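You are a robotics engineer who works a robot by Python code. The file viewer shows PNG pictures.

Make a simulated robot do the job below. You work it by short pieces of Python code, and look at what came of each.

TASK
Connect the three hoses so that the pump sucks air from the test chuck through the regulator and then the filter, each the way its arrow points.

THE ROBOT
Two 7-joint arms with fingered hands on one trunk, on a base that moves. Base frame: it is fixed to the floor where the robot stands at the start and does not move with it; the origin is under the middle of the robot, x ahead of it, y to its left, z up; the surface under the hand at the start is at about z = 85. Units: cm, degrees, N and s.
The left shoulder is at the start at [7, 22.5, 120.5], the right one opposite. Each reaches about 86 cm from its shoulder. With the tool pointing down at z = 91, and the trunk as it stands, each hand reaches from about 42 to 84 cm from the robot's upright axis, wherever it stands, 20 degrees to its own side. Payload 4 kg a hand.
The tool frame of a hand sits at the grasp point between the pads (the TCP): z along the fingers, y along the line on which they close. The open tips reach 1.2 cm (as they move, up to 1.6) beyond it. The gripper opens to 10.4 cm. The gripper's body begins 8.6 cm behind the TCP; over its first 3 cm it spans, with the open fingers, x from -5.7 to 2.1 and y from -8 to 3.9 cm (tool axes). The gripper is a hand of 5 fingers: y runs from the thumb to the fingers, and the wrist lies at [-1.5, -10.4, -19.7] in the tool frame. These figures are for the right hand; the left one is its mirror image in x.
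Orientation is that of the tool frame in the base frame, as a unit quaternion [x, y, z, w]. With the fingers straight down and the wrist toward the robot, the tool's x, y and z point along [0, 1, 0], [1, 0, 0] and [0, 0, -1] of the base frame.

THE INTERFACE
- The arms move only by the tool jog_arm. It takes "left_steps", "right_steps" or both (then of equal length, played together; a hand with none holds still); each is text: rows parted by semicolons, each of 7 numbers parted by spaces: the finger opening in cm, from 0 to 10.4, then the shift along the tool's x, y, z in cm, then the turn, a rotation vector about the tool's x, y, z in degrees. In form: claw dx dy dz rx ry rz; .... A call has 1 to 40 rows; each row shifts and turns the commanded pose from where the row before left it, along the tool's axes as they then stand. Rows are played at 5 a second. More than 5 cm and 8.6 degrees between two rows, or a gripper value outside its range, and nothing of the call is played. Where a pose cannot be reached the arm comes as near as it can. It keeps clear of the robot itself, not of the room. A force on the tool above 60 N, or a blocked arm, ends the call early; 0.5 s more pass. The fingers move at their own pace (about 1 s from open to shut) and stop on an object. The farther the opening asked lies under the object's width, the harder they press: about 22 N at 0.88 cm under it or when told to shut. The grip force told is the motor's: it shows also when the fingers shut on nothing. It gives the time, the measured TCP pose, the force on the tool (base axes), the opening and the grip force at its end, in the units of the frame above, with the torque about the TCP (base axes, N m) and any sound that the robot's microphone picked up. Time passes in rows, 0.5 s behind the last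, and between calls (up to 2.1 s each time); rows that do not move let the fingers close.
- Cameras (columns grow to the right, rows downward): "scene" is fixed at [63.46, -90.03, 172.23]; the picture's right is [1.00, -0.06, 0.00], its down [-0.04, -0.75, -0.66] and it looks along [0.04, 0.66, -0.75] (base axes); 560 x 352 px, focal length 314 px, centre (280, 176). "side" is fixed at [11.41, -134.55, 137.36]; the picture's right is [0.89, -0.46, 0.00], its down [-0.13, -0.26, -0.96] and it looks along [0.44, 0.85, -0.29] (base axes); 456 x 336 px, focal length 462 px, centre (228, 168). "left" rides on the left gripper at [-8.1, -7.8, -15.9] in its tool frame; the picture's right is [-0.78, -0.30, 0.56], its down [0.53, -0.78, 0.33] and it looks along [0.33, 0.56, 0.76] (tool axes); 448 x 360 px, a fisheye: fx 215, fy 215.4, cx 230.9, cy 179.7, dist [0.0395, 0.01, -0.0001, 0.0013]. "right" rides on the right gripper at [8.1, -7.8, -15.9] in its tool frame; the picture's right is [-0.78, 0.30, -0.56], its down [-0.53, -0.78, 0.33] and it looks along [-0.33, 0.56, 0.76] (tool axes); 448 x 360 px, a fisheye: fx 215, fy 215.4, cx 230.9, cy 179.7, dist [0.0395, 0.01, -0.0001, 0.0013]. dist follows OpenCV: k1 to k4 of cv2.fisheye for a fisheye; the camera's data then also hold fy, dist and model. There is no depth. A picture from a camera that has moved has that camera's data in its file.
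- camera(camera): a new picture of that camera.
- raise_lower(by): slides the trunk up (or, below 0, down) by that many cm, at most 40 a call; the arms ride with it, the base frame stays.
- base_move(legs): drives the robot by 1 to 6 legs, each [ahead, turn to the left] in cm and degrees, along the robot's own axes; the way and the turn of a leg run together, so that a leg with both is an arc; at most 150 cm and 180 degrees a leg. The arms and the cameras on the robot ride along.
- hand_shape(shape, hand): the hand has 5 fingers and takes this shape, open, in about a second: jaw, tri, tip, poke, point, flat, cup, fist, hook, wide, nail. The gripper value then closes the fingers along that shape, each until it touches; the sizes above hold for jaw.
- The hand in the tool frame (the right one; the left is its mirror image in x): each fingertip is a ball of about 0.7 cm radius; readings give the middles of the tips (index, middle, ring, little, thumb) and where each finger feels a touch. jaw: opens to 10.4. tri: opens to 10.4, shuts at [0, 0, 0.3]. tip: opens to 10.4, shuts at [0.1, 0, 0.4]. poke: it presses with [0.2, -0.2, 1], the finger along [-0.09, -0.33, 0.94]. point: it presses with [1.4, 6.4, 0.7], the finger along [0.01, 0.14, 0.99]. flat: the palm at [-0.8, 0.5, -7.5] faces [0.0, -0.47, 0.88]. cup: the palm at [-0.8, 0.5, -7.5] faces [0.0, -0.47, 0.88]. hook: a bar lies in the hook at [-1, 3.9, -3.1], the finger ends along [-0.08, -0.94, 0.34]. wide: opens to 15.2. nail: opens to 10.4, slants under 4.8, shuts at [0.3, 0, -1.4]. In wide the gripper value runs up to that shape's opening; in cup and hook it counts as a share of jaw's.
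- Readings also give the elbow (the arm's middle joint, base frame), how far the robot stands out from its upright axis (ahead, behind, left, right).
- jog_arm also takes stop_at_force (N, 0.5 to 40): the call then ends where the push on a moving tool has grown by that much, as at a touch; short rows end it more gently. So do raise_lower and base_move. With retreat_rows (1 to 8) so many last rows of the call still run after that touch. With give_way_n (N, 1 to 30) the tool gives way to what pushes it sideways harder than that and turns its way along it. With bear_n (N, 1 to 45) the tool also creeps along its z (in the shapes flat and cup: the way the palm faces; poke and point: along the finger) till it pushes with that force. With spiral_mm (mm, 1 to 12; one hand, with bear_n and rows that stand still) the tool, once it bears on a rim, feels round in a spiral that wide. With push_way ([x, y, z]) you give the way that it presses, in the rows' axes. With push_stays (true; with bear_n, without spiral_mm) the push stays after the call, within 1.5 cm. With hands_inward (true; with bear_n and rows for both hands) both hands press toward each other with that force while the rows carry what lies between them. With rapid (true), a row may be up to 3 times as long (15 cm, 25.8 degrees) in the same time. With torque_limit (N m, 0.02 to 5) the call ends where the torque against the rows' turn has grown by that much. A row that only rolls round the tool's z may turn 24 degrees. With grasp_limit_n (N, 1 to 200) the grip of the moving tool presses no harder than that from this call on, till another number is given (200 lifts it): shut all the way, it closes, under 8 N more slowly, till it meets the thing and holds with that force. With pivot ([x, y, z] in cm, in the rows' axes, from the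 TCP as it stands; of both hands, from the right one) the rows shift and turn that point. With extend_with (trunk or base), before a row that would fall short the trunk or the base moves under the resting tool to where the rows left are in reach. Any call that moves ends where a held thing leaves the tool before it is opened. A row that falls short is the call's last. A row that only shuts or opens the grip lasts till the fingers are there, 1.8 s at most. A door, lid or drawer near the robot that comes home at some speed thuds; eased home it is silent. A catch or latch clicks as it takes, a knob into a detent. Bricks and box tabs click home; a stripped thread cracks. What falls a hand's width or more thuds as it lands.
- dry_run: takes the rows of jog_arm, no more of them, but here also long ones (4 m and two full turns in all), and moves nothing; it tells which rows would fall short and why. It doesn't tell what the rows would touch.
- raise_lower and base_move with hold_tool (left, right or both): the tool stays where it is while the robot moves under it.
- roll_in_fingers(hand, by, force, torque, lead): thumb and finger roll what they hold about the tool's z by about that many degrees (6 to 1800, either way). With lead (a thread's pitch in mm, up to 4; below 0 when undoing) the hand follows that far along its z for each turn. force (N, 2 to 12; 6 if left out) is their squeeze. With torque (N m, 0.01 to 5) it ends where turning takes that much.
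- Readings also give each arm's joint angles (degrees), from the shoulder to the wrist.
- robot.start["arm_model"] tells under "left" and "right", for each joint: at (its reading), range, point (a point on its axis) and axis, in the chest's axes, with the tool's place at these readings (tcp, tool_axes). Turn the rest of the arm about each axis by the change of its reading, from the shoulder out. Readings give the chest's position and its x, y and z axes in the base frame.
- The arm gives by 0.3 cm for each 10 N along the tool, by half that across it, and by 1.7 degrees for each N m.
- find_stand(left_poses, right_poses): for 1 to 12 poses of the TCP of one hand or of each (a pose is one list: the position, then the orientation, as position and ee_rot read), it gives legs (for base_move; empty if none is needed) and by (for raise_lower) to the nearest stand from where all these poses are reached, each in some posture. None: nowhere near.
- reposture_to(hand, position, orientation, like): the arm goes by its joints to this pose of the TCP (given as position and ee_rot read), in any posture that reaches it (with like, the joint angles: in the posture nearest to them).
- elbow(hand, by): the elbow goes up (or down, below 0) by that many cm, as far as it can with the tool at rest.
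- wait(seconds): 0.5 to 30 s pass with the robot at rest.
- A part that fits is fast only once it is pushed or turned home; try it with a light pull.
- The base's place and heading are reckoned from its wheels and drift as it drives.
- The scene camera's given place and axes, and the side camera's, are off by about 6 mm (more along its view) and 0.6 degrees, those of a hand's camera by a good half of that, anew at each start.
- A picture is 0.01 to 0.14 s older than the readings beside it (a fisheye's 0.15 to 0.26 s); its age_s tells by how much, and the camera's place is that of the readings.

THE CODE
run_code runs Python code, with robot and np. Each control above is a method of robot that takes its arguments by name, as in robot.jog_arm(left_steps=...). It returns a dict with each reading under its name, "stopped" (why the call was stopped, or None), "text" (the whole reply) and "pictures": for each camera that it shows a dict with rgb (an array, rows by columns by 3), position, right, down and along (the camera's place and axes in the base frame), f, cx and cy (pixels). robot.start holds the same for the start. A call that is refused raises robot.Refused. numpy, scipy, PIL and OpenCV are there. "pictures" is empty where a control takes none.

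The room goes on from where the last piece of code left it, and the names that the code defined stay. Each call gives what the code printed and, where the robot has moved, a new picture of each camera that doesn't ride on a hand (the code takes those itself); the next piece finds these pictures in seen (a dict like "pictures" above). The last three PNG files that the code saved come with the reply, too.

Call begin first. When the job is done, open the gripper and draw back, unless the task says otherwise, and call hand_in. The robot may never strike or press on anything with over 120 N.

Request:
begin()

```text
The code runs in /workdir/runs/start0.
time: 0.0
left_position: [57.34, 18.7, 115.85]
left_ee_rot: [0.708, 0.706, 0.0, 0.0]
left_contact_force: [-0.1, 0.0, 0.4]
left_torque: [0.01, 0.05, 0.03]
left_gripper_width: 10.35
left_grip_force: 0.1
left_shape: jaw
left_fingertips: [[-0.62, 5.74, 0.35], [1.12, 5.9, 0.43], [2.77, 6.08, 0.04], [4.3, 5.71, -1.93], [0.06, -5.99, 0.24]]
left_joint angles: [75.5, 33.8, -41.1, 103.7, 51.4, -109.4, 44.6]
left_elbow: [34.83, 39.67, 115.02]
right_position: [47.17, -19.32, 116.58]
right_ee_rot: [0.707, 0.707, -0.001, 0.001]
right_contact_force: [0.5, 0.6, 0.0]
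right_torque: [0.03, 0.02, 0.02]
right_gripper_width: 10.34
right_grip_force: 0.0
right_shape: jaw
right_fingertips: [[0.53, 5.79, 0.23], [-1.07, 5.9, 0.31], [-2.83, 5.93, 0.04], [-4.35, 5.68, -1.94], [-0.04, -5.93, 0.16]]
right_joint angles: [83.9, 48.1, -49.2, 124.0, 69.7, -109.4, 62.4]
right_elbow: [30.07, -46.18, 119.27]
trunk travel left (down, up): [-70.0, 24.0]
robot x, y, heading: [0.01, 0.0, 0.1]
stands out: [64.9, 27.0, 47.7, 53.7]
chest position: [-0.0, -0.04, 120.59]
chest axes: [[1.0, 0.0, -0.0002], [0.0, 1.0, 0.0], [0.0002, 0.0, 1.0]]
at 0 s; pictures: scene, side
```

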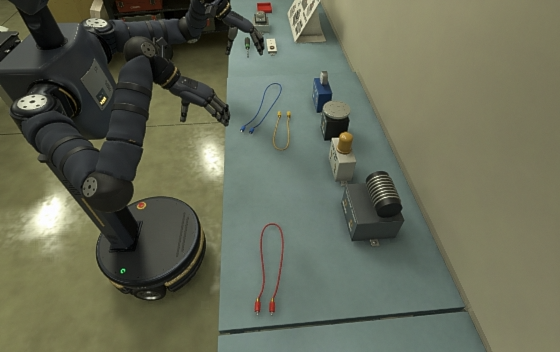

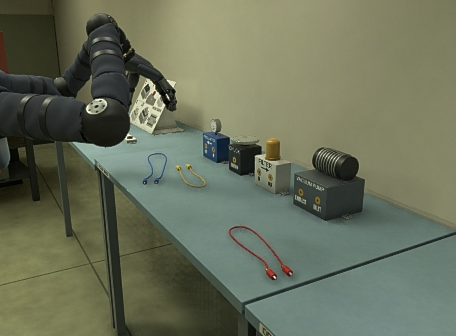

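```python
from PIL import Image
import numpy as np, cv2
print(robot.start.keys())
print(robot.start['arm_model'])
def save(p,name,scale=2,crop=None):
    a=p['rgb'] if isinstance(p,dict) else p
    a=np.asarray(a).astype(np.uint8)
    if crop: a=a[crop[1]:crop[3],crop[0]:crop[2]]
    a=cv2.resize(a,None,fx=scale,fy=scale,interpolation=cv2.INTER_CUBIC)
    Image.fromarray(a).save(name)
l=robot.camera(camera='left'); r=robot.camera(camera='right')
print(l['text'])
print({k:v for k,v in l['pictures']['left'].items() if k!='rgb'})
save(l['pictures']['left'],'l.png'); save(r['pictures']['right'],'r.png')
save(robot.start['pictures']['side'],'s.png',5,(130,100,380,290))
```

```text
dict_keys(['stopped', 'text', 'time', 'left_position', 'left_ee_rot', 'left_contact_force', 'left_torque', 'left_gripper_width', 'left_grip_force', 'left_shape', 'left_fingertips', 'left_joint angles', 'left_elbow', 'right_position', 'right_ee_rot', 'right_contact_force', 'right_torque', 'right_gripper_width', 'right_grip_force', 'right_shape', 'right_fingertips', 'right_joint angles', 'right_elbow', 'trunk travel left (down, up)', 'robot x, y, heading', 'stands out', 'chest position', 'chest axes', 'pictures', 'arm_model'])
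{'left': {'at': [75.54, 33.77, -41.08, 103.72, 51.43, -109.45, 44.63], 'range': [[-66.0, 170.0], [-23.0, 147.0], [-147.0, 147.0], [2.0, 144.0], [-164.0, 164.0], [-115.0, 115.0], [-172.0, 172.0]], 'point': [[6.98, 15.5, 0.01], [6.98, 22.5, 0.01], [14.95, 28.01, -2.05], [34.62, 39.75, -5.56], [39.77, 34.0, 0.99], [46.84, 20.04, 15.11], [50.15, 20.04, 10.71]], 'axis': [[0.0, -1.0, 0.0], [0.2495, 0.0, 0.9684], [-0.8049, -0.5559, 0.2074], [0.2419, -0.6266, -0.7409], [-0.3354, 0.6625, -0.6698], [-0.5611, -0.7116, -0.4229], [-0.602, 0.0001, 0.7985]], 'slides': [False, False, False, False, False, False, False], 'tcp': [57.29, 18.54, -4.62], 'tool_axes': [[0.0001, 1.0, 0.0], [1.0, -0.0001, 0.0002], [0.0002, 0.0, -1.0]]}, 'right': {'at': [83.88, 48.07, -49.23, 124.04, 69.71, -109.38, 62.4], 'range': [[-66.0, 170.0], [-23.0, 147.0], [-147.0, 147.0], [2.0, 144.0], [-164.0, 164.0], [-115.0, 115.0], [-172.0, 172.0]], 'point': [[6.98, -15.5, 0.01], [6.98, -22.5, 0.01], [13.55, -29.86, -0.7], [30.16, -46.03, -1.16], [33.46, -38.41, 4.62], [36.61, -20.79, 15.76], [39.92, -20.79, 11.37]], 'axis': [[0.0, -1.0, 0.0], [-0.1063, 0.0, -0.9943], [0.6645, -0.7439, -0.071], [-0.4025, -0.4364, 0.8047], [0.1498, 0.8358, 0.5282], [0.7074, -0.4638, 0.5333], [0.6019, -0.0002, -0.7986]], 'slides': [False, False, False, False, False, False, False], 'tcp': [47.06, -19.29, -3.97], 'tool_axes': [[0.0005, 1.0, 0.0001], [1.0, -0.0005, 0.0001], [0.0001, 0.0001, -1.0]]}}
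taken
{'position': array([ 49.61,  10.38, 131.74]), 'right': array([-0.2961, -0.7759, -0.5571]), 'down': array([-0.7779,  0.5344, -0.3307]), 'along': array([ 0.5543,  0.3355, -0.7617]), 'f': 215.0, 'cx': 230.9, 'cy': 179.7, 'fy': 215.4, 'dist': array([ 0.0395,  0.01  , -0.0001,  0.0013]), 'model': 'fisheye', 'age_s': 0.226}
at 0 s; pictures: l.png, r.png, s.png
```

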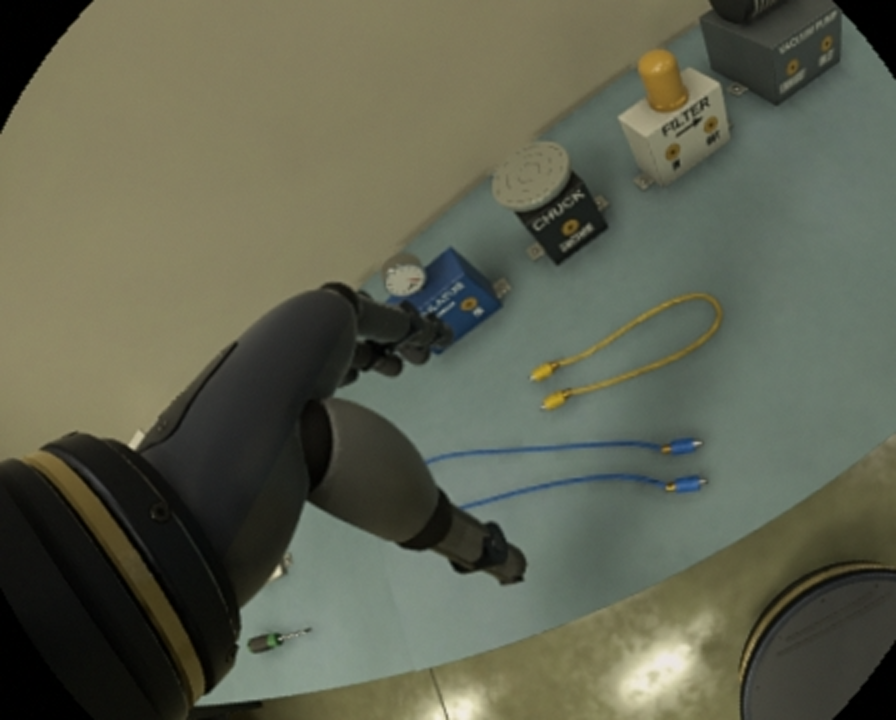

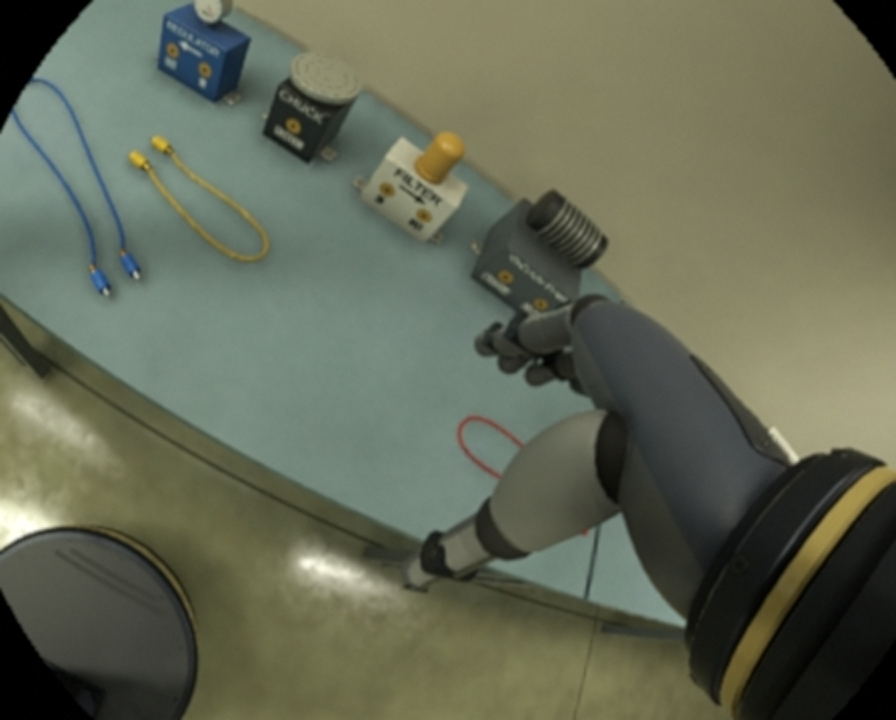

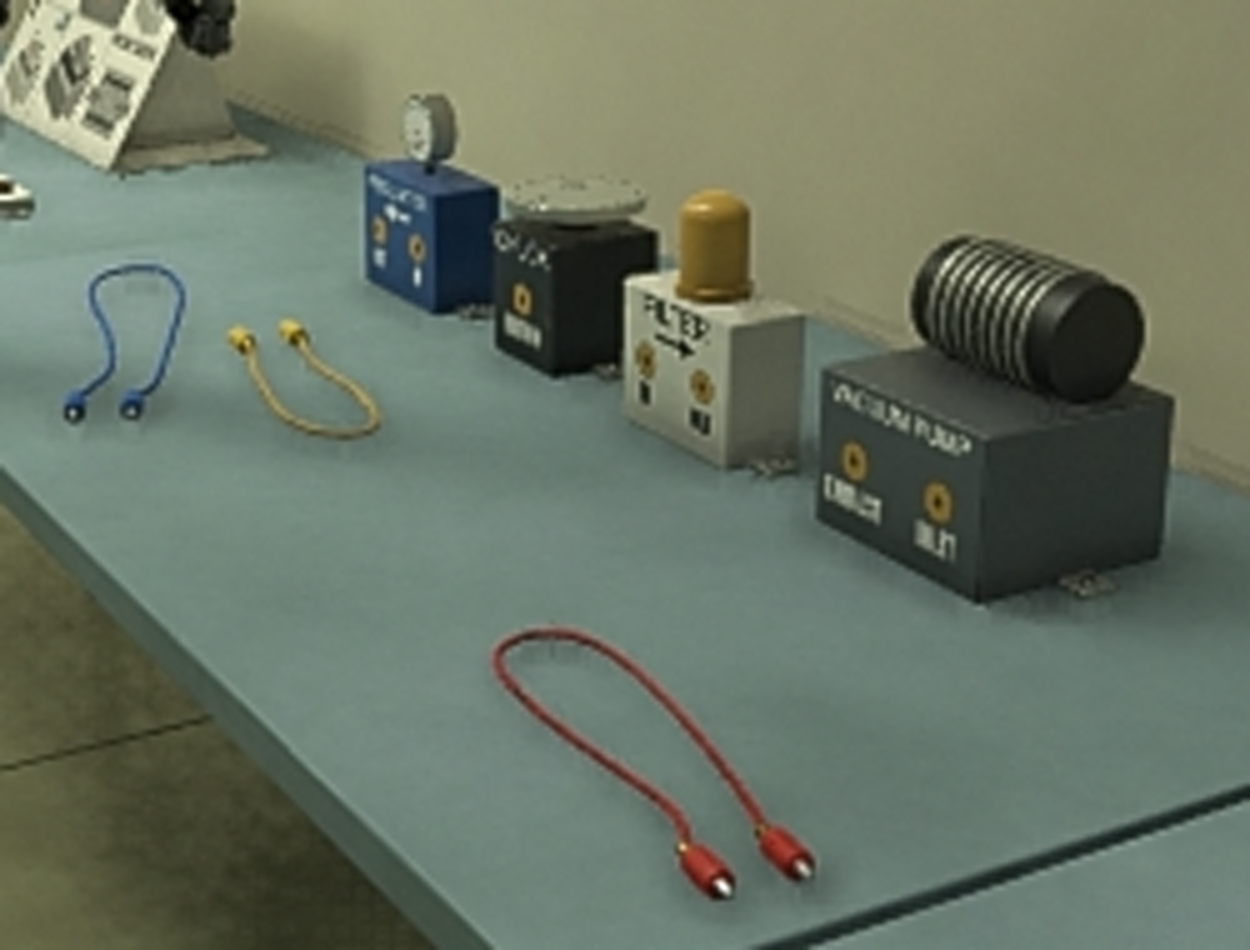

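```python
from scipy.spatial.transform import Rotation as Rot
def ray(p,u,v):
    if p.get('model')=='fisheye':
        x=(u-p['cx'])/p['f']; y=(v-p['cy'])/p['fy']
        td=np.hypot(x,y); k=p['dist']; t=td
        for i in range(20):
            t=t-(t*(1+k[0]*t**2+k[1]*t**4+k[2]*t**6+k[3]*t**8)-td)/(1+3*k[0]*t**2+5*k[1]*t**4+7*k[2]*t**6+9*k[3]*t**8)
        s=np.sin(t)/max(td,1e-9)
        d=np.array([x*s,y*s,np.cos(t)])
    else:
        d=np.array([(u-p['cx'])/p['f'],(v-p['cy'])/p['f'],1.0]); d/=np.linalg.norm(d)
    D=d[0]*np.array(p['right'])+d[1]*np.array(p['down'])+d[2]*np.array(p['along'])
    return np.array(p['position'],float),D/np.linalg.norm(D)
def proj(p,P):
    q=np.array(P,float)-np.array(p['position'])
    x,y,z=q@np.array(p['right']),q@np.array(p['down']),q@np.array(p['along'])
    if p.get('model')=='fisheye':
        r=np.hypot(x,y); t=np.arctan2(r,z); k=p['dist']
        td=t*(1+k[0]*t**2+k[1]*t**4+k[2]*t**6+k[3]*t**8)
        return np.array([p['cx']+p['f']*td*x/max(r,1e-9),p['cy']+p['fy']*td*y/max(r,1e-9)])
    return np.array([p['cx']+p['f']*x/z,p['cy']+p['f']*y/z])
def onz(p,u,v,z):
    o,d=ray(p,u,v); return o+d*(z-o[2])/d[2]
def tri(obs):
    A=np.zeros((3,3));b=np.zeros(3)
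    for p,u,v in obs:
        o,d=ray(p,u,v); M=np.eye(3)-np.outer(d,d); A+=M; b+=M@o
    P=np.linalg.solve(A,b)
    return P,[np.round(proj(p,P)-[u,v],1) for p,u,v in obs]
np.set_printoptions(precision=2,suppress=True)
L0=l['pictures']['left'];R0=r['pictures']['right'];S0=robot.start['pictures']['side'];C0=robot.start['pictures']['scene']
def h2(u,v): return ((u+.5)/2-.5,(v+.5)/2-.5)
def s5(u,v): return ((u+.5)/5-.5+130,(v+.5)/5-.5+100)
pts={'regOUT':(None,(173,51),(379,232)),'regIN':((469,304),(205,70),(417,246)),'chuck':((570,228),(293,126),(522,299)),
'filIN':((673,152),(387,190),(646,360)),'filOUT':((711,125),(425,215),(702,386)),'exh':((793,67),(505,277),(854,461)),'inlet':((827,44),(541,304),(938,501)),
'y1':((543,372),(162,145),(292,332)),'y2':((555,400),(140,160),(241,339)),'b1':((684,446),(130,264),(132,405)),'b2':((687,484),(100,280),(75,406))}
for k,(a,b,c) in pts.items():
    o=[(R0,*h2(*b)),(S0,*s5(*c))]
    if a:o.append((L0,*h2(*a)))
    print(k,*tri(o))
print(onz(S0,*s5(706,871),85.8),onz(S0,*s5(786,851),85.8),onz(C0,258,307,85.8),onz(C0,272,307,85.8))
save(C0,'c.png',4,(200,50,430,330))
```

```text
regOUT [85.07 29.04 91.48] [array([ 0.7, -0.8]), array([-0.6,  0.6])]
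regIN [86.1  24.04 91.04] [array([-0.8, -2.6]), array([-0.5,  1.4]), array([ 1.5, -1.3])]
chuck [86.84  7.81 90.73] [array([-0.8, -2.5]), array([-0.5,  1.5]), array([ 1.6, -1.4])]
filIN [87.39 -8.8  90.67] [array([-0.4, -2.5]), array([-0.5,  1.6]), array([ 1.6, -1.1])]
filOUT [ 87.65 -15.39  90.74] [array([-0.7, -2.1]), array([-0.5,  1.6]), array([ 1.4, -1.5])]
exh [ 88.11 -31.17  90.63] [array([ 0.3, -2.1]), array([-0.8,  1.8]), array([ 1.2, -0.7])]
inlet [ 88.36 -38.77  90.67] [array([-0. , -1.9]), array([-0.8,  1.9]), array([ 1.2, -1. ])]
y1 [73.95 20.21 86.82] [array([-1.4, -2.7]), array([-0.2,  1.1]), array([ 2.1, -1.1])]
y2 [69.97 20.41 86.82] [array([-1.5, -2.6]), array([-0.1,  1. ]), array([ 2.1, -1.1])]
b1 [58.05 10.51 86.51] [array([-1.1, -2.2]), array([-0.3,  0.8]), array([ 1.8, -0.8])]
b2 [54.5  12.   86.51] [array([-1.4, -2.5]), array([-0.2,  0.9]), array([ 2.1, -0.8])]
[ 60.65 -59.19  85.8 ] [ 64.73 -59.34  85.8 ] [ 59.35 -59.9   85.8 ] [ 63.1  -60.13  85.8 ]
at 0 s; pictures: c.png
```

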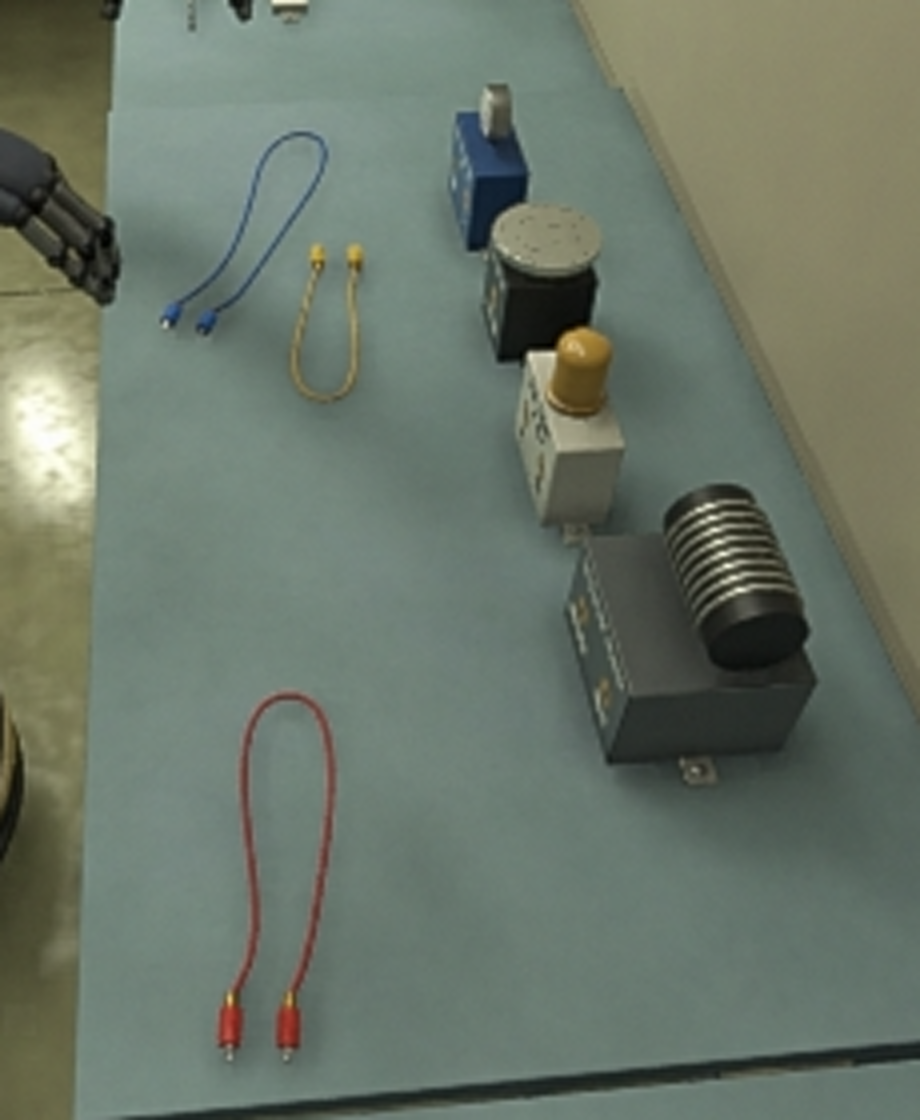

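```python
def c4(u,v): return ((u+.5)/4-.5+200,(v+.5)/4-.5+50)
tr={'red':[(232,992),(250,960),(256,920),(250,850),(244,780),(250,720),(268,700),(290,694),(315,705),(330,745),(332,790),(324,870),(312,940),(290,992)],
'yel':[(317,268),(308,300),(296,340),(295,375),(308,396),(325,401),(345,393),(357,365),(356,320),(355,268)],
'blue':[(178,304),(215,275),(240,235),(255,185),(270,148),(298,132),(320,138),(326,158),(310,190),(280,230),(250,280),(213,312)]}
for k,t in tr.items():
    P=np.array([onz(C0,*c4(*q),85.3) for q in t]); print(k,np.linalg.norm(np.diff(P,axis=0),axis=1).sum()); print(P[:,:2].tolist().__repr__()[:0],np.round(P[:,:2],1).tolist())
for q in [(230,1060),(230,1045),(231,1005),(232,992),(219,1025),(243,1025),(76,1100),(100,400),(110,120),(920,730),(620,90)]: print(q,onz(C0,*c4(*q),85.8))
```

```text
red 52.3931618150472
 [[59.3, -57.2], [60.5, -55.0], [61.0, -52.2], [60.7, -46.8], [60.4, -40.9], [61.0, -35.5], [62.5, -33.7], [64.3, -33.2], [66.3, -34.4], [67.2, -38.2], [67.1, -42.2], [66.1, -48.7], [65.0, -53.9], [63.2, -57.4]]
yel 45.67473326582326
 [[69.7, 22.4], [68.4, 16.9], [66.8, 10.5], [66.5, 5.1], [67.6, 1.9], [69.3, 1.1], [71.4, 2.1], [72.9, 6.2], [73.3, 13.3], [73.9, 22.2]]
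blue 76.46892741706239
 [[54.4, 17.1], [58.4, 21.9], [61.3, 29.0], [63.2, 38.8], [65.3, 46.6], [68.9, 50.0], [71.6, 48.5], [72.1, 44.0], [69.7, 37.4], [65.9, 29.7], [62.2, 20.8], [58.1, 15.5]]
(230, 1060) [ 59.09 -61.86  85.8 ]
(230, 1045) [ 59.1 -60.9  85.8]
(231, 1005) [ 59.2  -58.27  85.8 ]
(232, 992) [ 59.28 -57.39  85.8 ]
(219, 1025) [ 58.38 -59.55  85.8 ]
(243, 1025) [ 59.99 -59.65  85.8 ]
(76, 1100) [ 49.11 -63.75  85.8 ]
(100, 400) [46.94  2.03 85.8 ]
(110, 120) [45.29 53.4  85.8 ]
(920, 730) [114.04 -39.94  85.8 ]
(620, 90) [111.2   56.65  85.8 ]
at 0 s; pictures: none, as the robot has not moved
```

```python
ST={}
def upd(r):
    global ST
    ST=r; return r
def rows2s(rows): return '; '.join(' '.join('%.4f'%x for x in r) for r in rows)
ims=[]
for sh in ['tri','tip','nail']:
    r=upd(robot.hand_shape(shape=sh,hand='right'))
    print(sh,'open',r['right_fingertips'])
    for w in [4,1.6]:
        r=upd(robot.jog_arm(right_steps=rows2s([[w,0,0,0,0,0,0]]*2)))
        print(sh,w,r['right_gripper_width'],r['right_fingertips'])
    ims.append(robot.camera(camera='right')['pictures']['right']['rgb'])
print(r['text'])
save(np.hstack(ims),'a.png',1.4)
```

```text
tri open [[0.86, 5.78, 0.37], [-0.89, 5.92, 0.46], [-2.46, -0.82, -4.98], [-3.59, -0.89, -5.52], [-0.04, -5.93, 0.16]]
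tri 4 3.94 [[0.67, 2.6, 0.35], [-0.96, 2.7, 0.48], [-2.47, -0.71, -5.49], [-3.7, -0.73, -6.22], [0.01, -2.79, 0.34]]
tri 1.6 1.48 [[0.85, 1.51, 0.39], [-0.95, 1.5, 0.38], [-2.47, -0.71, -5.49], [-3.7, -0.73, -6.22], [-0.09, -1.58, 0.33]]
tip open [[0.1, 5.87, 0.23], [-0.85, -0.43, -4.53], [-2.47, -0.71, -5.49], [-3.7, -0.73, -6.22], [0.01, -5.82, 0.21]]
tip 4 3.96 [[0.05, 2.59, 0.36], [-0.9, -0.37, -4.73], [-2.47, -0.71, -5.49], [-3.7, -0.73, -6.22], [0.0, -2.67, 0.29]]
tip 1.6 1.57 [[0.03, 1.41, 0.37], [-0.9, -0.37, -4.73], [-2.47, -0.71, -5.49], [-3.7, -0.73, -6.22], [-0.01, -1.56, 0.28]]
nail open [[-0.07, 5.72, 0.3], [-0.9, -0.37, -4.73], [-2.47, -0.71, -5.49], [-3.7, -0.73, -6.22], [0.04, -5.85, 0.1]]
nail 4 4.09 [[0.22, 2.74, -1.42], [-0.9, -0.37, -4.73], [-2.47, -0.71, -5.49], [-3.7, -0.73, -6.22], [0.26, -2.74, -1.54]]
nail 1.6 1.48 [[0.36, 1.56, -1.28], [-0.9, -0.37, -4.73], [-2.47, -0.71, -5.49], [-3.7, -0.73, -6.22], [0.3, -1.55, -1.49]]
time: 12.7
left_position: [57.34, 18.7, 115.85]
left_ee_rot: [0.708, 0.706, 0.0, 0.0]
left_contact_force: [-0.1, 0.2, 0.1]
left_mean force: [-0.06, 0.19, 0.04]
left_torque: [0.0, 0.0, 0.03]
left_gripper_width: 10.35
left_grip_force: 0.0
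left_shape: jaw
left_fingertips: [[-0.62, 5.74, 0.35], [1.12, 5.9, 0.43], [2.77, 6.08, 0.04], [4.3, 5.71, -1.93], [0.06, -5.99, 0.24]]
left_joint angles: [75.5, 33.8, -41.1, 103.7, 51.4, -109.4, 44.6]
left_elbow: [34.83, 39.67, 115.02]
right_position: [47.16, -19.32, 116.58]
right_ee_rot: [0.707, 0.707, -0.001, 0.001]
right_contact_force: [-0.1, -0.2, -0.5]
right_mean force: [-0.18, -0.03, -0.22]
right_torque: [-0.01, 0.01, 0.03]
right_gripper_width: 1.48
right_grip_force: 0.0
right_shape: nail
right_fingertips: [[0.36, 1.56, -1.28], [-0.9, -0.37, -4.73], [-2.47, -0.71, -5.49], [-3.7, -0.73, -6.22], [0.3, -1.55, -1.49]]
right_joint angles: [83.9, 48.1, -49.2, 124.0, 69.7, -109.4, 62.4]
right_elbow: [30.07, -46.18, 119.27]
right joints allow a turn about the tool's z of: [130.0, -210.0]
trunk travel left (down, up): [-70.0, 24.0]
robot x, y, heading: [0.01, 0.0, 0.1]
stands out: [64.9, 27.0, 47.7, 53.7]
chest position: [-0.0, -0.04, 120.59]
chest axes: [[1.0, 0.0, -0.0002], [0.0, 1.0, 0.0], [0.0002, 0.0, 1.0]]
at 13 s; pictures: scene, side, a.png
```

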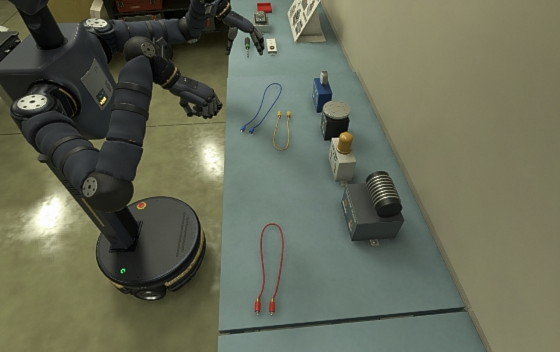

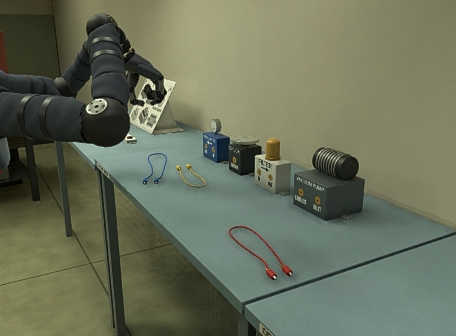

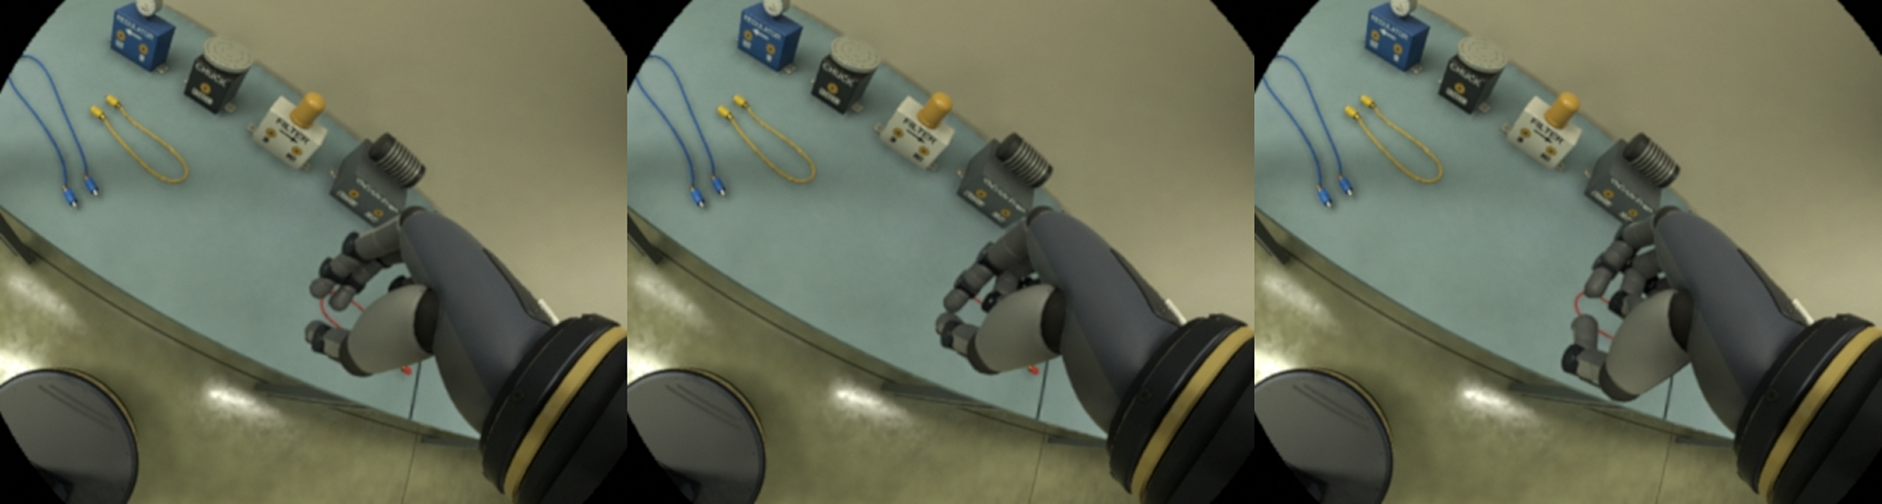

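```python
from scipy.optimize import least_squares
from scipy.spatial.transform import Slerp
AM=robot.start['arm_model']
GR={'left':10.4,'right':1.6}
def pose(h,r=None):
    r=r or ST
    return np.array(r[h+'_position'],float),Rot.from_quat(r[h+'_ee_rot']).as_matrix()
def mkrows(p0,R0_,p1,R1,g,dl=2.0,da=5.0,n=None):
    rv=Rot.from_matrix(R0_.T@R1).as_rotvec()
    if n is None: n=int(max(1,np.ceil(np.linalg.norm(p1-p0)/dl),np.ceil(np.degrees(np.linalg.norm(rv))/da)))
    rows=[];Rc=R0_.copy()
    for i in range(n):
        d=Rc.T@((p1-p0)/n); rows.append([g,*d,*np.degrees(rv/n)]); Rc=Rc@Rot.from_rotvec(rv/n).as_matrix()
    return rows
def brief(r,h):
    print(h,'p',r[h+'_position'],'F',r.get(h+'_mean force',r[h+'_contact_force']),'T',r[h+'_torque'],'w',r[h+'_gripper_width'],'gf',r[h+'_grip_force'],'q',r[h+'_joint angles'],'stopped:',r['stopped'])
    for ln in r['text'].split('\n'):
        k=ln.split(':')[0]
        if not any(k.startswith(s) for s in ['time','left_','right_','trunk','robot x','stands','chest','left joints','right joints']) or 'touch' in k: print('   >',ln)
def move(h,p=None,R=None,g=None,dl=2.0,da=5.0,quiet=False,**kw):
    p0,R0_=pose(h)
    p=p0 if p is None else np.array(p,float); R=R0_ if R is None else R
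    if g is not None: GR[h]=g
    rows=mkrows(p0,R0_,p,R,GR[h],dl,da)
    for i in range(0,len(rows),40):
        r=upd(robot.jog_arm(**{h+'_steps':rows2s(rows[i:i+40])},**kw))
        if r['stopped']: break
    if not quiet or r['stopped']:
        brief(r,h); p1,R1=pose(h); print('   err',p1-p,np.degrees(Rot.from_matrix(R1@R.T).as_rotvec()))
    return r
def dry(h,p,R):
    p0,R0_=pose(h); rows=mkrows(p0,R0_,np.array(p,float),R,GR[h],4,7)
    return robot.dry_run(**{h+'_steps':rows2s(rows)})['text']
def cam(h): return robot.camera(camera=h)['pictures'][h]
def fk(h,q,full=False):
    m=AM[h]; Rm=np.eye(3); t=np.zeros(3); P=[]
    for i in range(7):
        a=np.array(m['axis'][i]);c=np.array(m['point'][i]); P.append(Rm@c+t)
        Ri=Rot.from_rotvec(a/np.linalg.norm(a)*np.radians(q[i]-m['at'][i])).as_matrix()
        t=Rm@(c-Ri@c)+t; Rm=Rm@Ri
    p=Rm@np.array(m['tcp'])+t; Rt=Rm@np.array(m['tool_axes']).T
    return (p,Rt,P) if full else (p,Rt)
def ik(h,p,R,chest,q0=None,yaw=0):
    Rz=Rot.from_euler('z',yaw,degrees=True).as_matrix()
    pl=Rz.T@(np.array(p)-chest); Rl=Rz.T@R
    rg=np.array(AM[h]['range']); mid=rg.mean(1); hw=(rg[:,1]-rg[:,0])/2
    q0=np.array(AM[h]['at']) if q0 is None else np.array(q0)
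    def f(q):
        a,b=fk(h,q); return np.r_[a-pl,20*Rot.from_matrix(b@Rl.T).as_rotvec(),0.15*((q-mid)/hw)**3]
    s=least_squares(f,np.clip(q0,rg[:,0]+1,rg[:,1]-1),bounds=(rg[:,0],rg[:,1]))
    return s.x,np.linalg.norm(s.fun[:6]),fk(h,s.x,True)[2][3]+chest
def Rg(h,az,tilt=30,roll=0):
    # plug axis horizontal at azimuth az (deg); tool z tilted toward plug tip by tilt; roll about plug axis
    a=np.array([np.cos(np.radians(az)),np.sin(np.radians(az)),0]);up=np.array([0,0,1.])
    t=np.radians(tilt); z=a*np.sin(t)-up*np.cos(t); x=a*np.cos(t)+up*np.sin(t)
    if h=='left': x=-x
    M=np.c_[x,np.cross(z,x),z]
    return Rot.from_rotvec(a*np.radians(roll)).as_matrix()@M
for ch in [np.array([14,0,120.6]),np.array([14,0,135])]:
  for h in ['left','right']:
    for y in [29.5,8,-15,-39]:
        q,e,el=ik(h,[84,y,91],Rg(h,3,30),ch); print(ch[2],h,y,np.round(q),round(e,2),el)
```

```text
120.6 left 29.5 [ 42.   2. -10.  72. -34. -92. 104.] 0.0 [44.39 23.22 97.29]
120.6 left 8 [  59.   -8.  -49.   49.  -10. -103.  136.] 0.0 [ 49.42  16.56 104.84]
120.6 left -15 [ 75. -23. -90.  34.  36. -88. 159.] 7.15 [ 49.61   7.77 113.12]
120.6 left -39 [ 74. -23. -90.  45.  36. -70. 166.] 21.64 [ 49.39   7.77 112.33]
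120.6 right 29.5 [ 74. -23. -90.  42.  34. -76. 160.] 14.6 [ 49.43  -7.77 112.49]
120.6 right 8 [ 75. -23. -90.  28.  34. -89. 151.] 2.45 [ 49.59  -7.77 113.08]
120.6 right -15 [ 47.  -3. -30.  66. -26. -98. 116.] 0.0 [ 46.11 -19.8   99.31]
120.6 right -39 [ 39.  10.  -2.  74. -25. -83.  91.] 0.0 [ 43.11 -28.28  96.75]
135 left 29.5 [ 39.   5. -20.  51. -30. -75. 123.] 0.0 [ 43.09  24.46 110.51]
135 left 8 [ 60. -20. -63.   8.  -0. -73. 150.] 0.3 [ 47.85   9.66 120.67]
135 left -15 [ 61. -23. -90.  26.  25. -74. 162.] 9.58 [ 46.89   7.77 120.72]
135 left -39 [ 60. -23. -90.  39.  24. -60. 167.] 23.71 [ 46.58   7.77 120.17]
135 right 29.5 [ 60. -23. -90.  35.  22. -64. 162.] 16.82 [ 46.58  -7.77 120.18]
135 right 8 [ 61. -23. -90.  20.  23. -73. 156.] 5.2 [ 46.85  -7.77 120.65]
135 right -15 [ 45.  -3. -41.  44. -20. -80. 134.] 0.0 [ 45.36 -19.59 112.88]
135 right -39 [ 35.  12. -10.  55. -25. -64. 108.] 0.0 [ 41.34 -29.02 109.8 ]
at 13 s; pictures: none, as the robot has not moved
```

```python
upd(robot.hand_shape(shape='tip',hand='right')); upd(robot.hand_shape(shape='tip',hand='left'))
GR['left']=3.5;GR['right']=3.5
upd(robot.jog_arm(left_steps='3.5 0 0 0 0 0 0',right_steps='3.5 0 0 0 0 0 0'))
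r=upd(robot.base_move(legs=[[15,0]])); print(r['text'])
a=cam('left');b=cam('right'); save(a,'l.png');save(b,'r.png')
```

```text
time: 18.6
left_position: [72.2, 18.54, 115.96]
left_ee_rot: [0.708, 0.706, 0.0, 0.0]
left_contact_force: [0.0, -0.7, 0.1]
left_torque: [-0.01, -0.06, -0.01]
left_gripper_width: 3.55
left_grip_force: 0.0
left_shape: tip
left_fingertips: [[-0.06, 2.42, 0.4], [0.89, -0.37, -4.67], [2.51, -0.68, -5.54], [3.65, -0.77, -6.17], [-0.09, -2.57, 0.29]]
left_joint angles: [75.5, 33.8, -41.1, 103.7, 51.4, -109.4, 44.6]
left_elbow: [49.79, 39.7, 114.8]
right_position: [61.98, -19.29, 116.47]
right_ee_rot: [0.708, 0.706, -0.001, 0.001]
right_contact_force: [-0.1, 0.7, 1.1]
right_torque: [0.0, 0.01, 0.04]
right_gripper_width: 3.36
right_grip_force: 0.1
right_shape: tip
right_fingertips: [[0.04, 2.42, 0.42], [-0.9, -0.37, -4.73], [-2.47, -0.71, -5.49], [-3.71, -0.79, -6.05], [0.0, -2.5, 0.28]]
right_joint angles: [83.9, 48.1, -49.2, 124.0, 69.7, -109.4, 62.4]
right_elbow: [45.13, -45.92, 119.2]
trunk travel left (down, up): [-70.0, 24.0]
robot x, y, heading: [14.72, 0.08, 0.2]
stands out: [62.2, 27.0, 47.7, 53.7]
chest position: [14.88, 0.0, 120.45]
chest axes: [[1.0, -0.0005, 0.0007], [0.0005, 1.0, 0.0], [-0.0007, 0.0, 1.0]]
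at 19 s; pictures: scene, side, l.png, r.png
```

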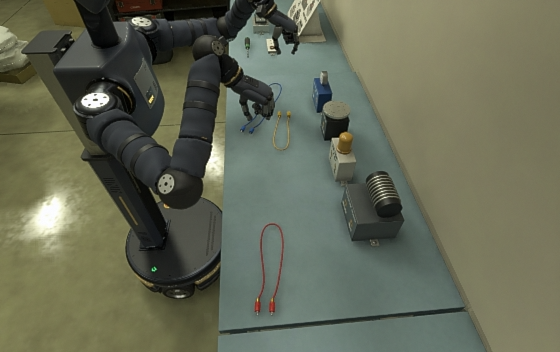

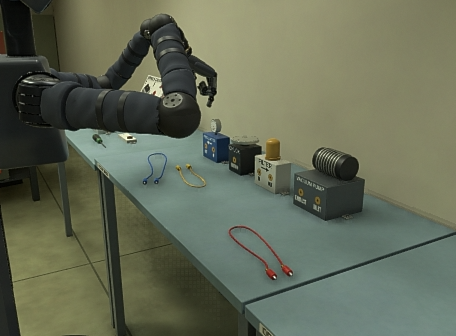

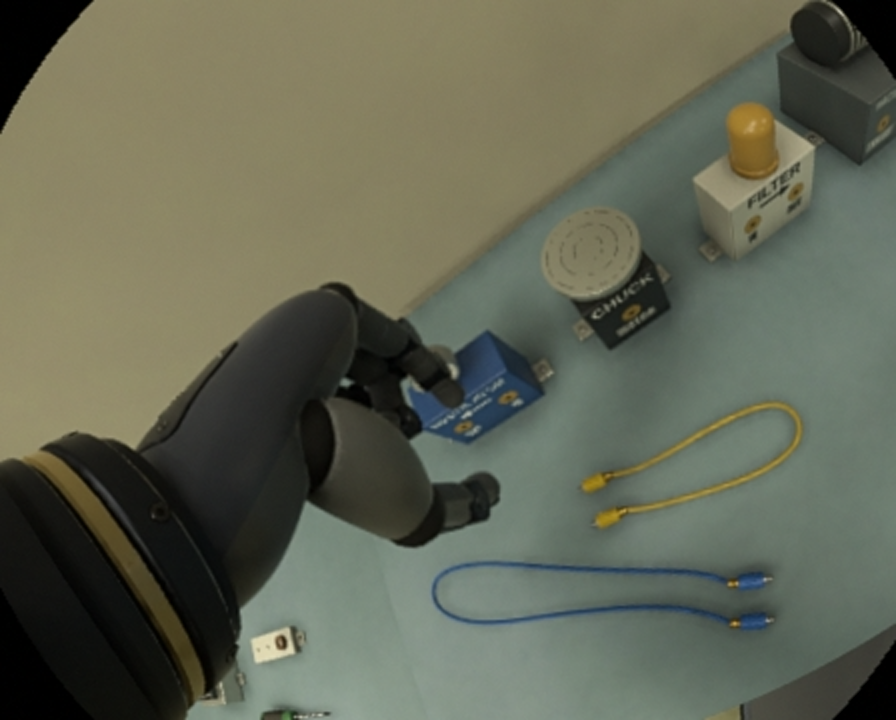

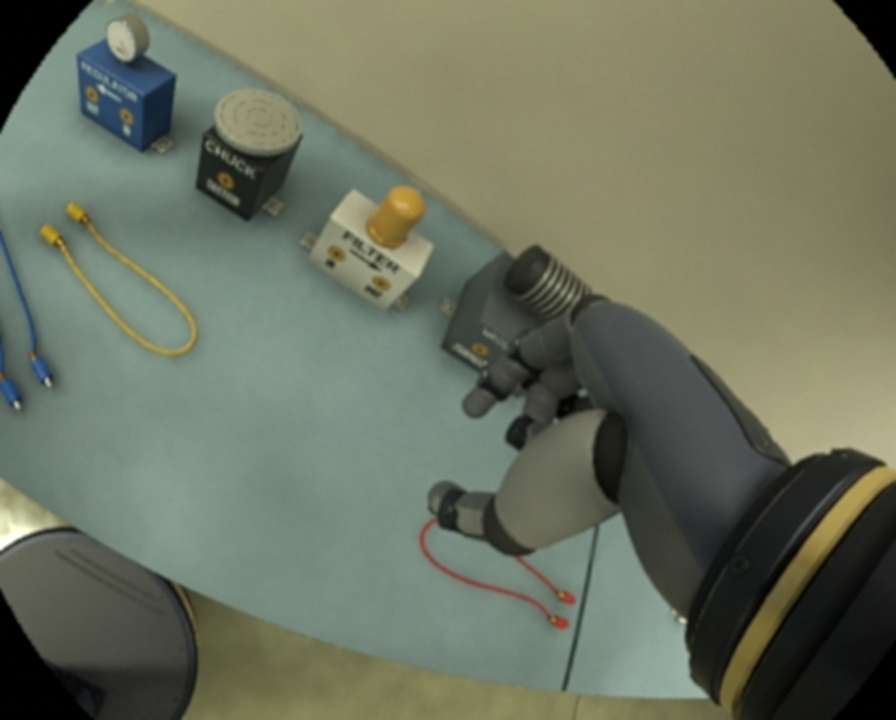

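```python
PICS=[]
def snap(h,tag=''):
    r=robot.camera(camera=h); p=r['pictures'][h]
    p['hand']=h; p['tool']=pose(h); p['tag']=tag; p['id']=len(PICS); PICS.append(p); return p
Rstd=np.array([[0,1,0],[1,0,0],[0,0,-1.]])
def Rw(yaw=0,pitch=0,base=Rstd): return Rot.from_euler('z',yaw,degrees=True).as_matrix()@Rot.from_euler('y',-pitch,degrees=True).as_matrix()@base
snap('left');snap('right')
print(dry('right',[78,-24,96],Rw(0,15)))
move('right',[78,-24,96],Rw(0,15))
p=snap('right'); save(p,'a.png',2.5)
```

```text
every row is in reach
right fingertips at the last pose, as now bent (base frame): [[80.4, -23.9, 96.3], [76.4, -24.9, 100.5], [75.9, -26.5, 101.2], [75.7, -27.7, 101.7], [75.7, -23.9, 95.1]]
right p [78.11, -24.02, 96.04] F [0.6, -0.6, 1.1] T [-0.03, 0.04, -0.01] w 3.36 gf 0.1 q [58.7, 51.9, -63.2, 106.0, 30.8, -63.0, 56.5] stopped: None
   err [ 0.11 -0.02  0.04] [-0.02 -0.11  0.16]
at 22 s; pictures: scene, side, a.png
```

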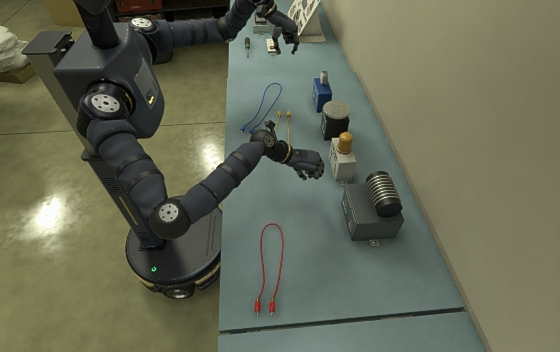

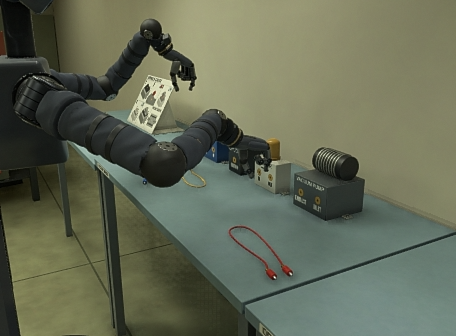

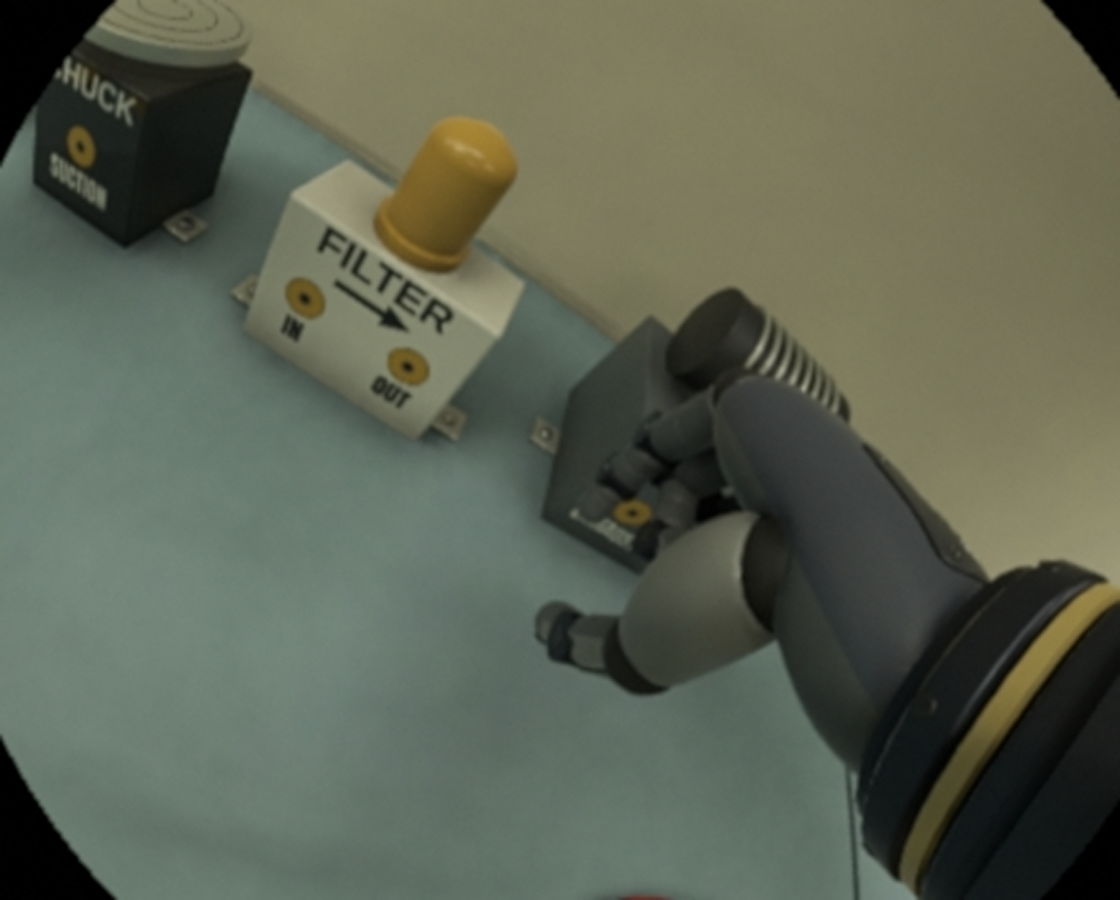

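```python
ims=[]
for P_,R_ in [([78,-44,95],Rw(0,15)),([79,-40,93],Rg('right',3,35)),([79,-16,93],Rg('right',3,35))]:
    t=dry('right',P_,R_); print(t[:200])
    if not t.startswith('every'): break
    move('right',P_,R_); ims.append(snap('right'))
for i,p in enumerate(ims): save(p,'a%d.png'%i,2.5)
```

```text
every row is in reach
right fingertips at the last pose, as now bent (base frame): [[80.3, -43.9, 95.2], [76.3, -44.8, 99.4], [75.8, -46.4, 100.1], [75.5, -47.6, 100.6], [75.5, -43.9, 94.0]]
right p [78.05, -43.87, 94.88] F [0.0, 1.1, 0.5] T [0.04, 0.01, 0.01] w 3.36 gf 0.1 q [55.2, 70.7, -61.6, 91.0, 55.4, -37.0, 30.3] stopped: None
   err [ 0.05  0.13 -0.12] [-0.02 -0.11  0.16]
every row is in reach
right fingertips at the last pose, as now bent (base frame): [[79.1, -42.5, 92.7], [75.4, -39.9, 96.4], [73.6, -39.6, 96.1], [72.2, -39.6, 96.0], [78.8, -37.6, 92.8]]
right p [78.88, -40.1, 93.01] F [0.1, -0.2, 0.0] T [-0.01, 0.01, 0.0] w 3.36 gf 0.0 q [45.2, 48.0, -47.2, 95.1, 13.8, -90.9, 129.2] stopped: None
   err [-0.12 -0.1   0.01] [ 0.07  0.45 -0.21]
every row is in reach
right fingertips at the last pose, as now bent (base frame): [[79.2, -18.4, 92.8], [75.4, -15.8, 96.4], [73.6, -15.6, 96.2], [72.3, -15.5, 96.0], [78.9, -13.5, 92.9]]
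right p [79.01, -16.04, 93.0] F [-0.2, -0.1, -0.4] T [-0.01, -0.02, 0.01] w 3.36 gf 0.0 q [52.9, 17.7, -59.4, 89.3, 2.2, -111.7, 139.3] stopped: None
   err [ 0.01 -0.04  0.  ] [ 0.12 -0.05  0.04]
at 32 s; pictures: scene, side, a0.png, a1.png, a2.png
```

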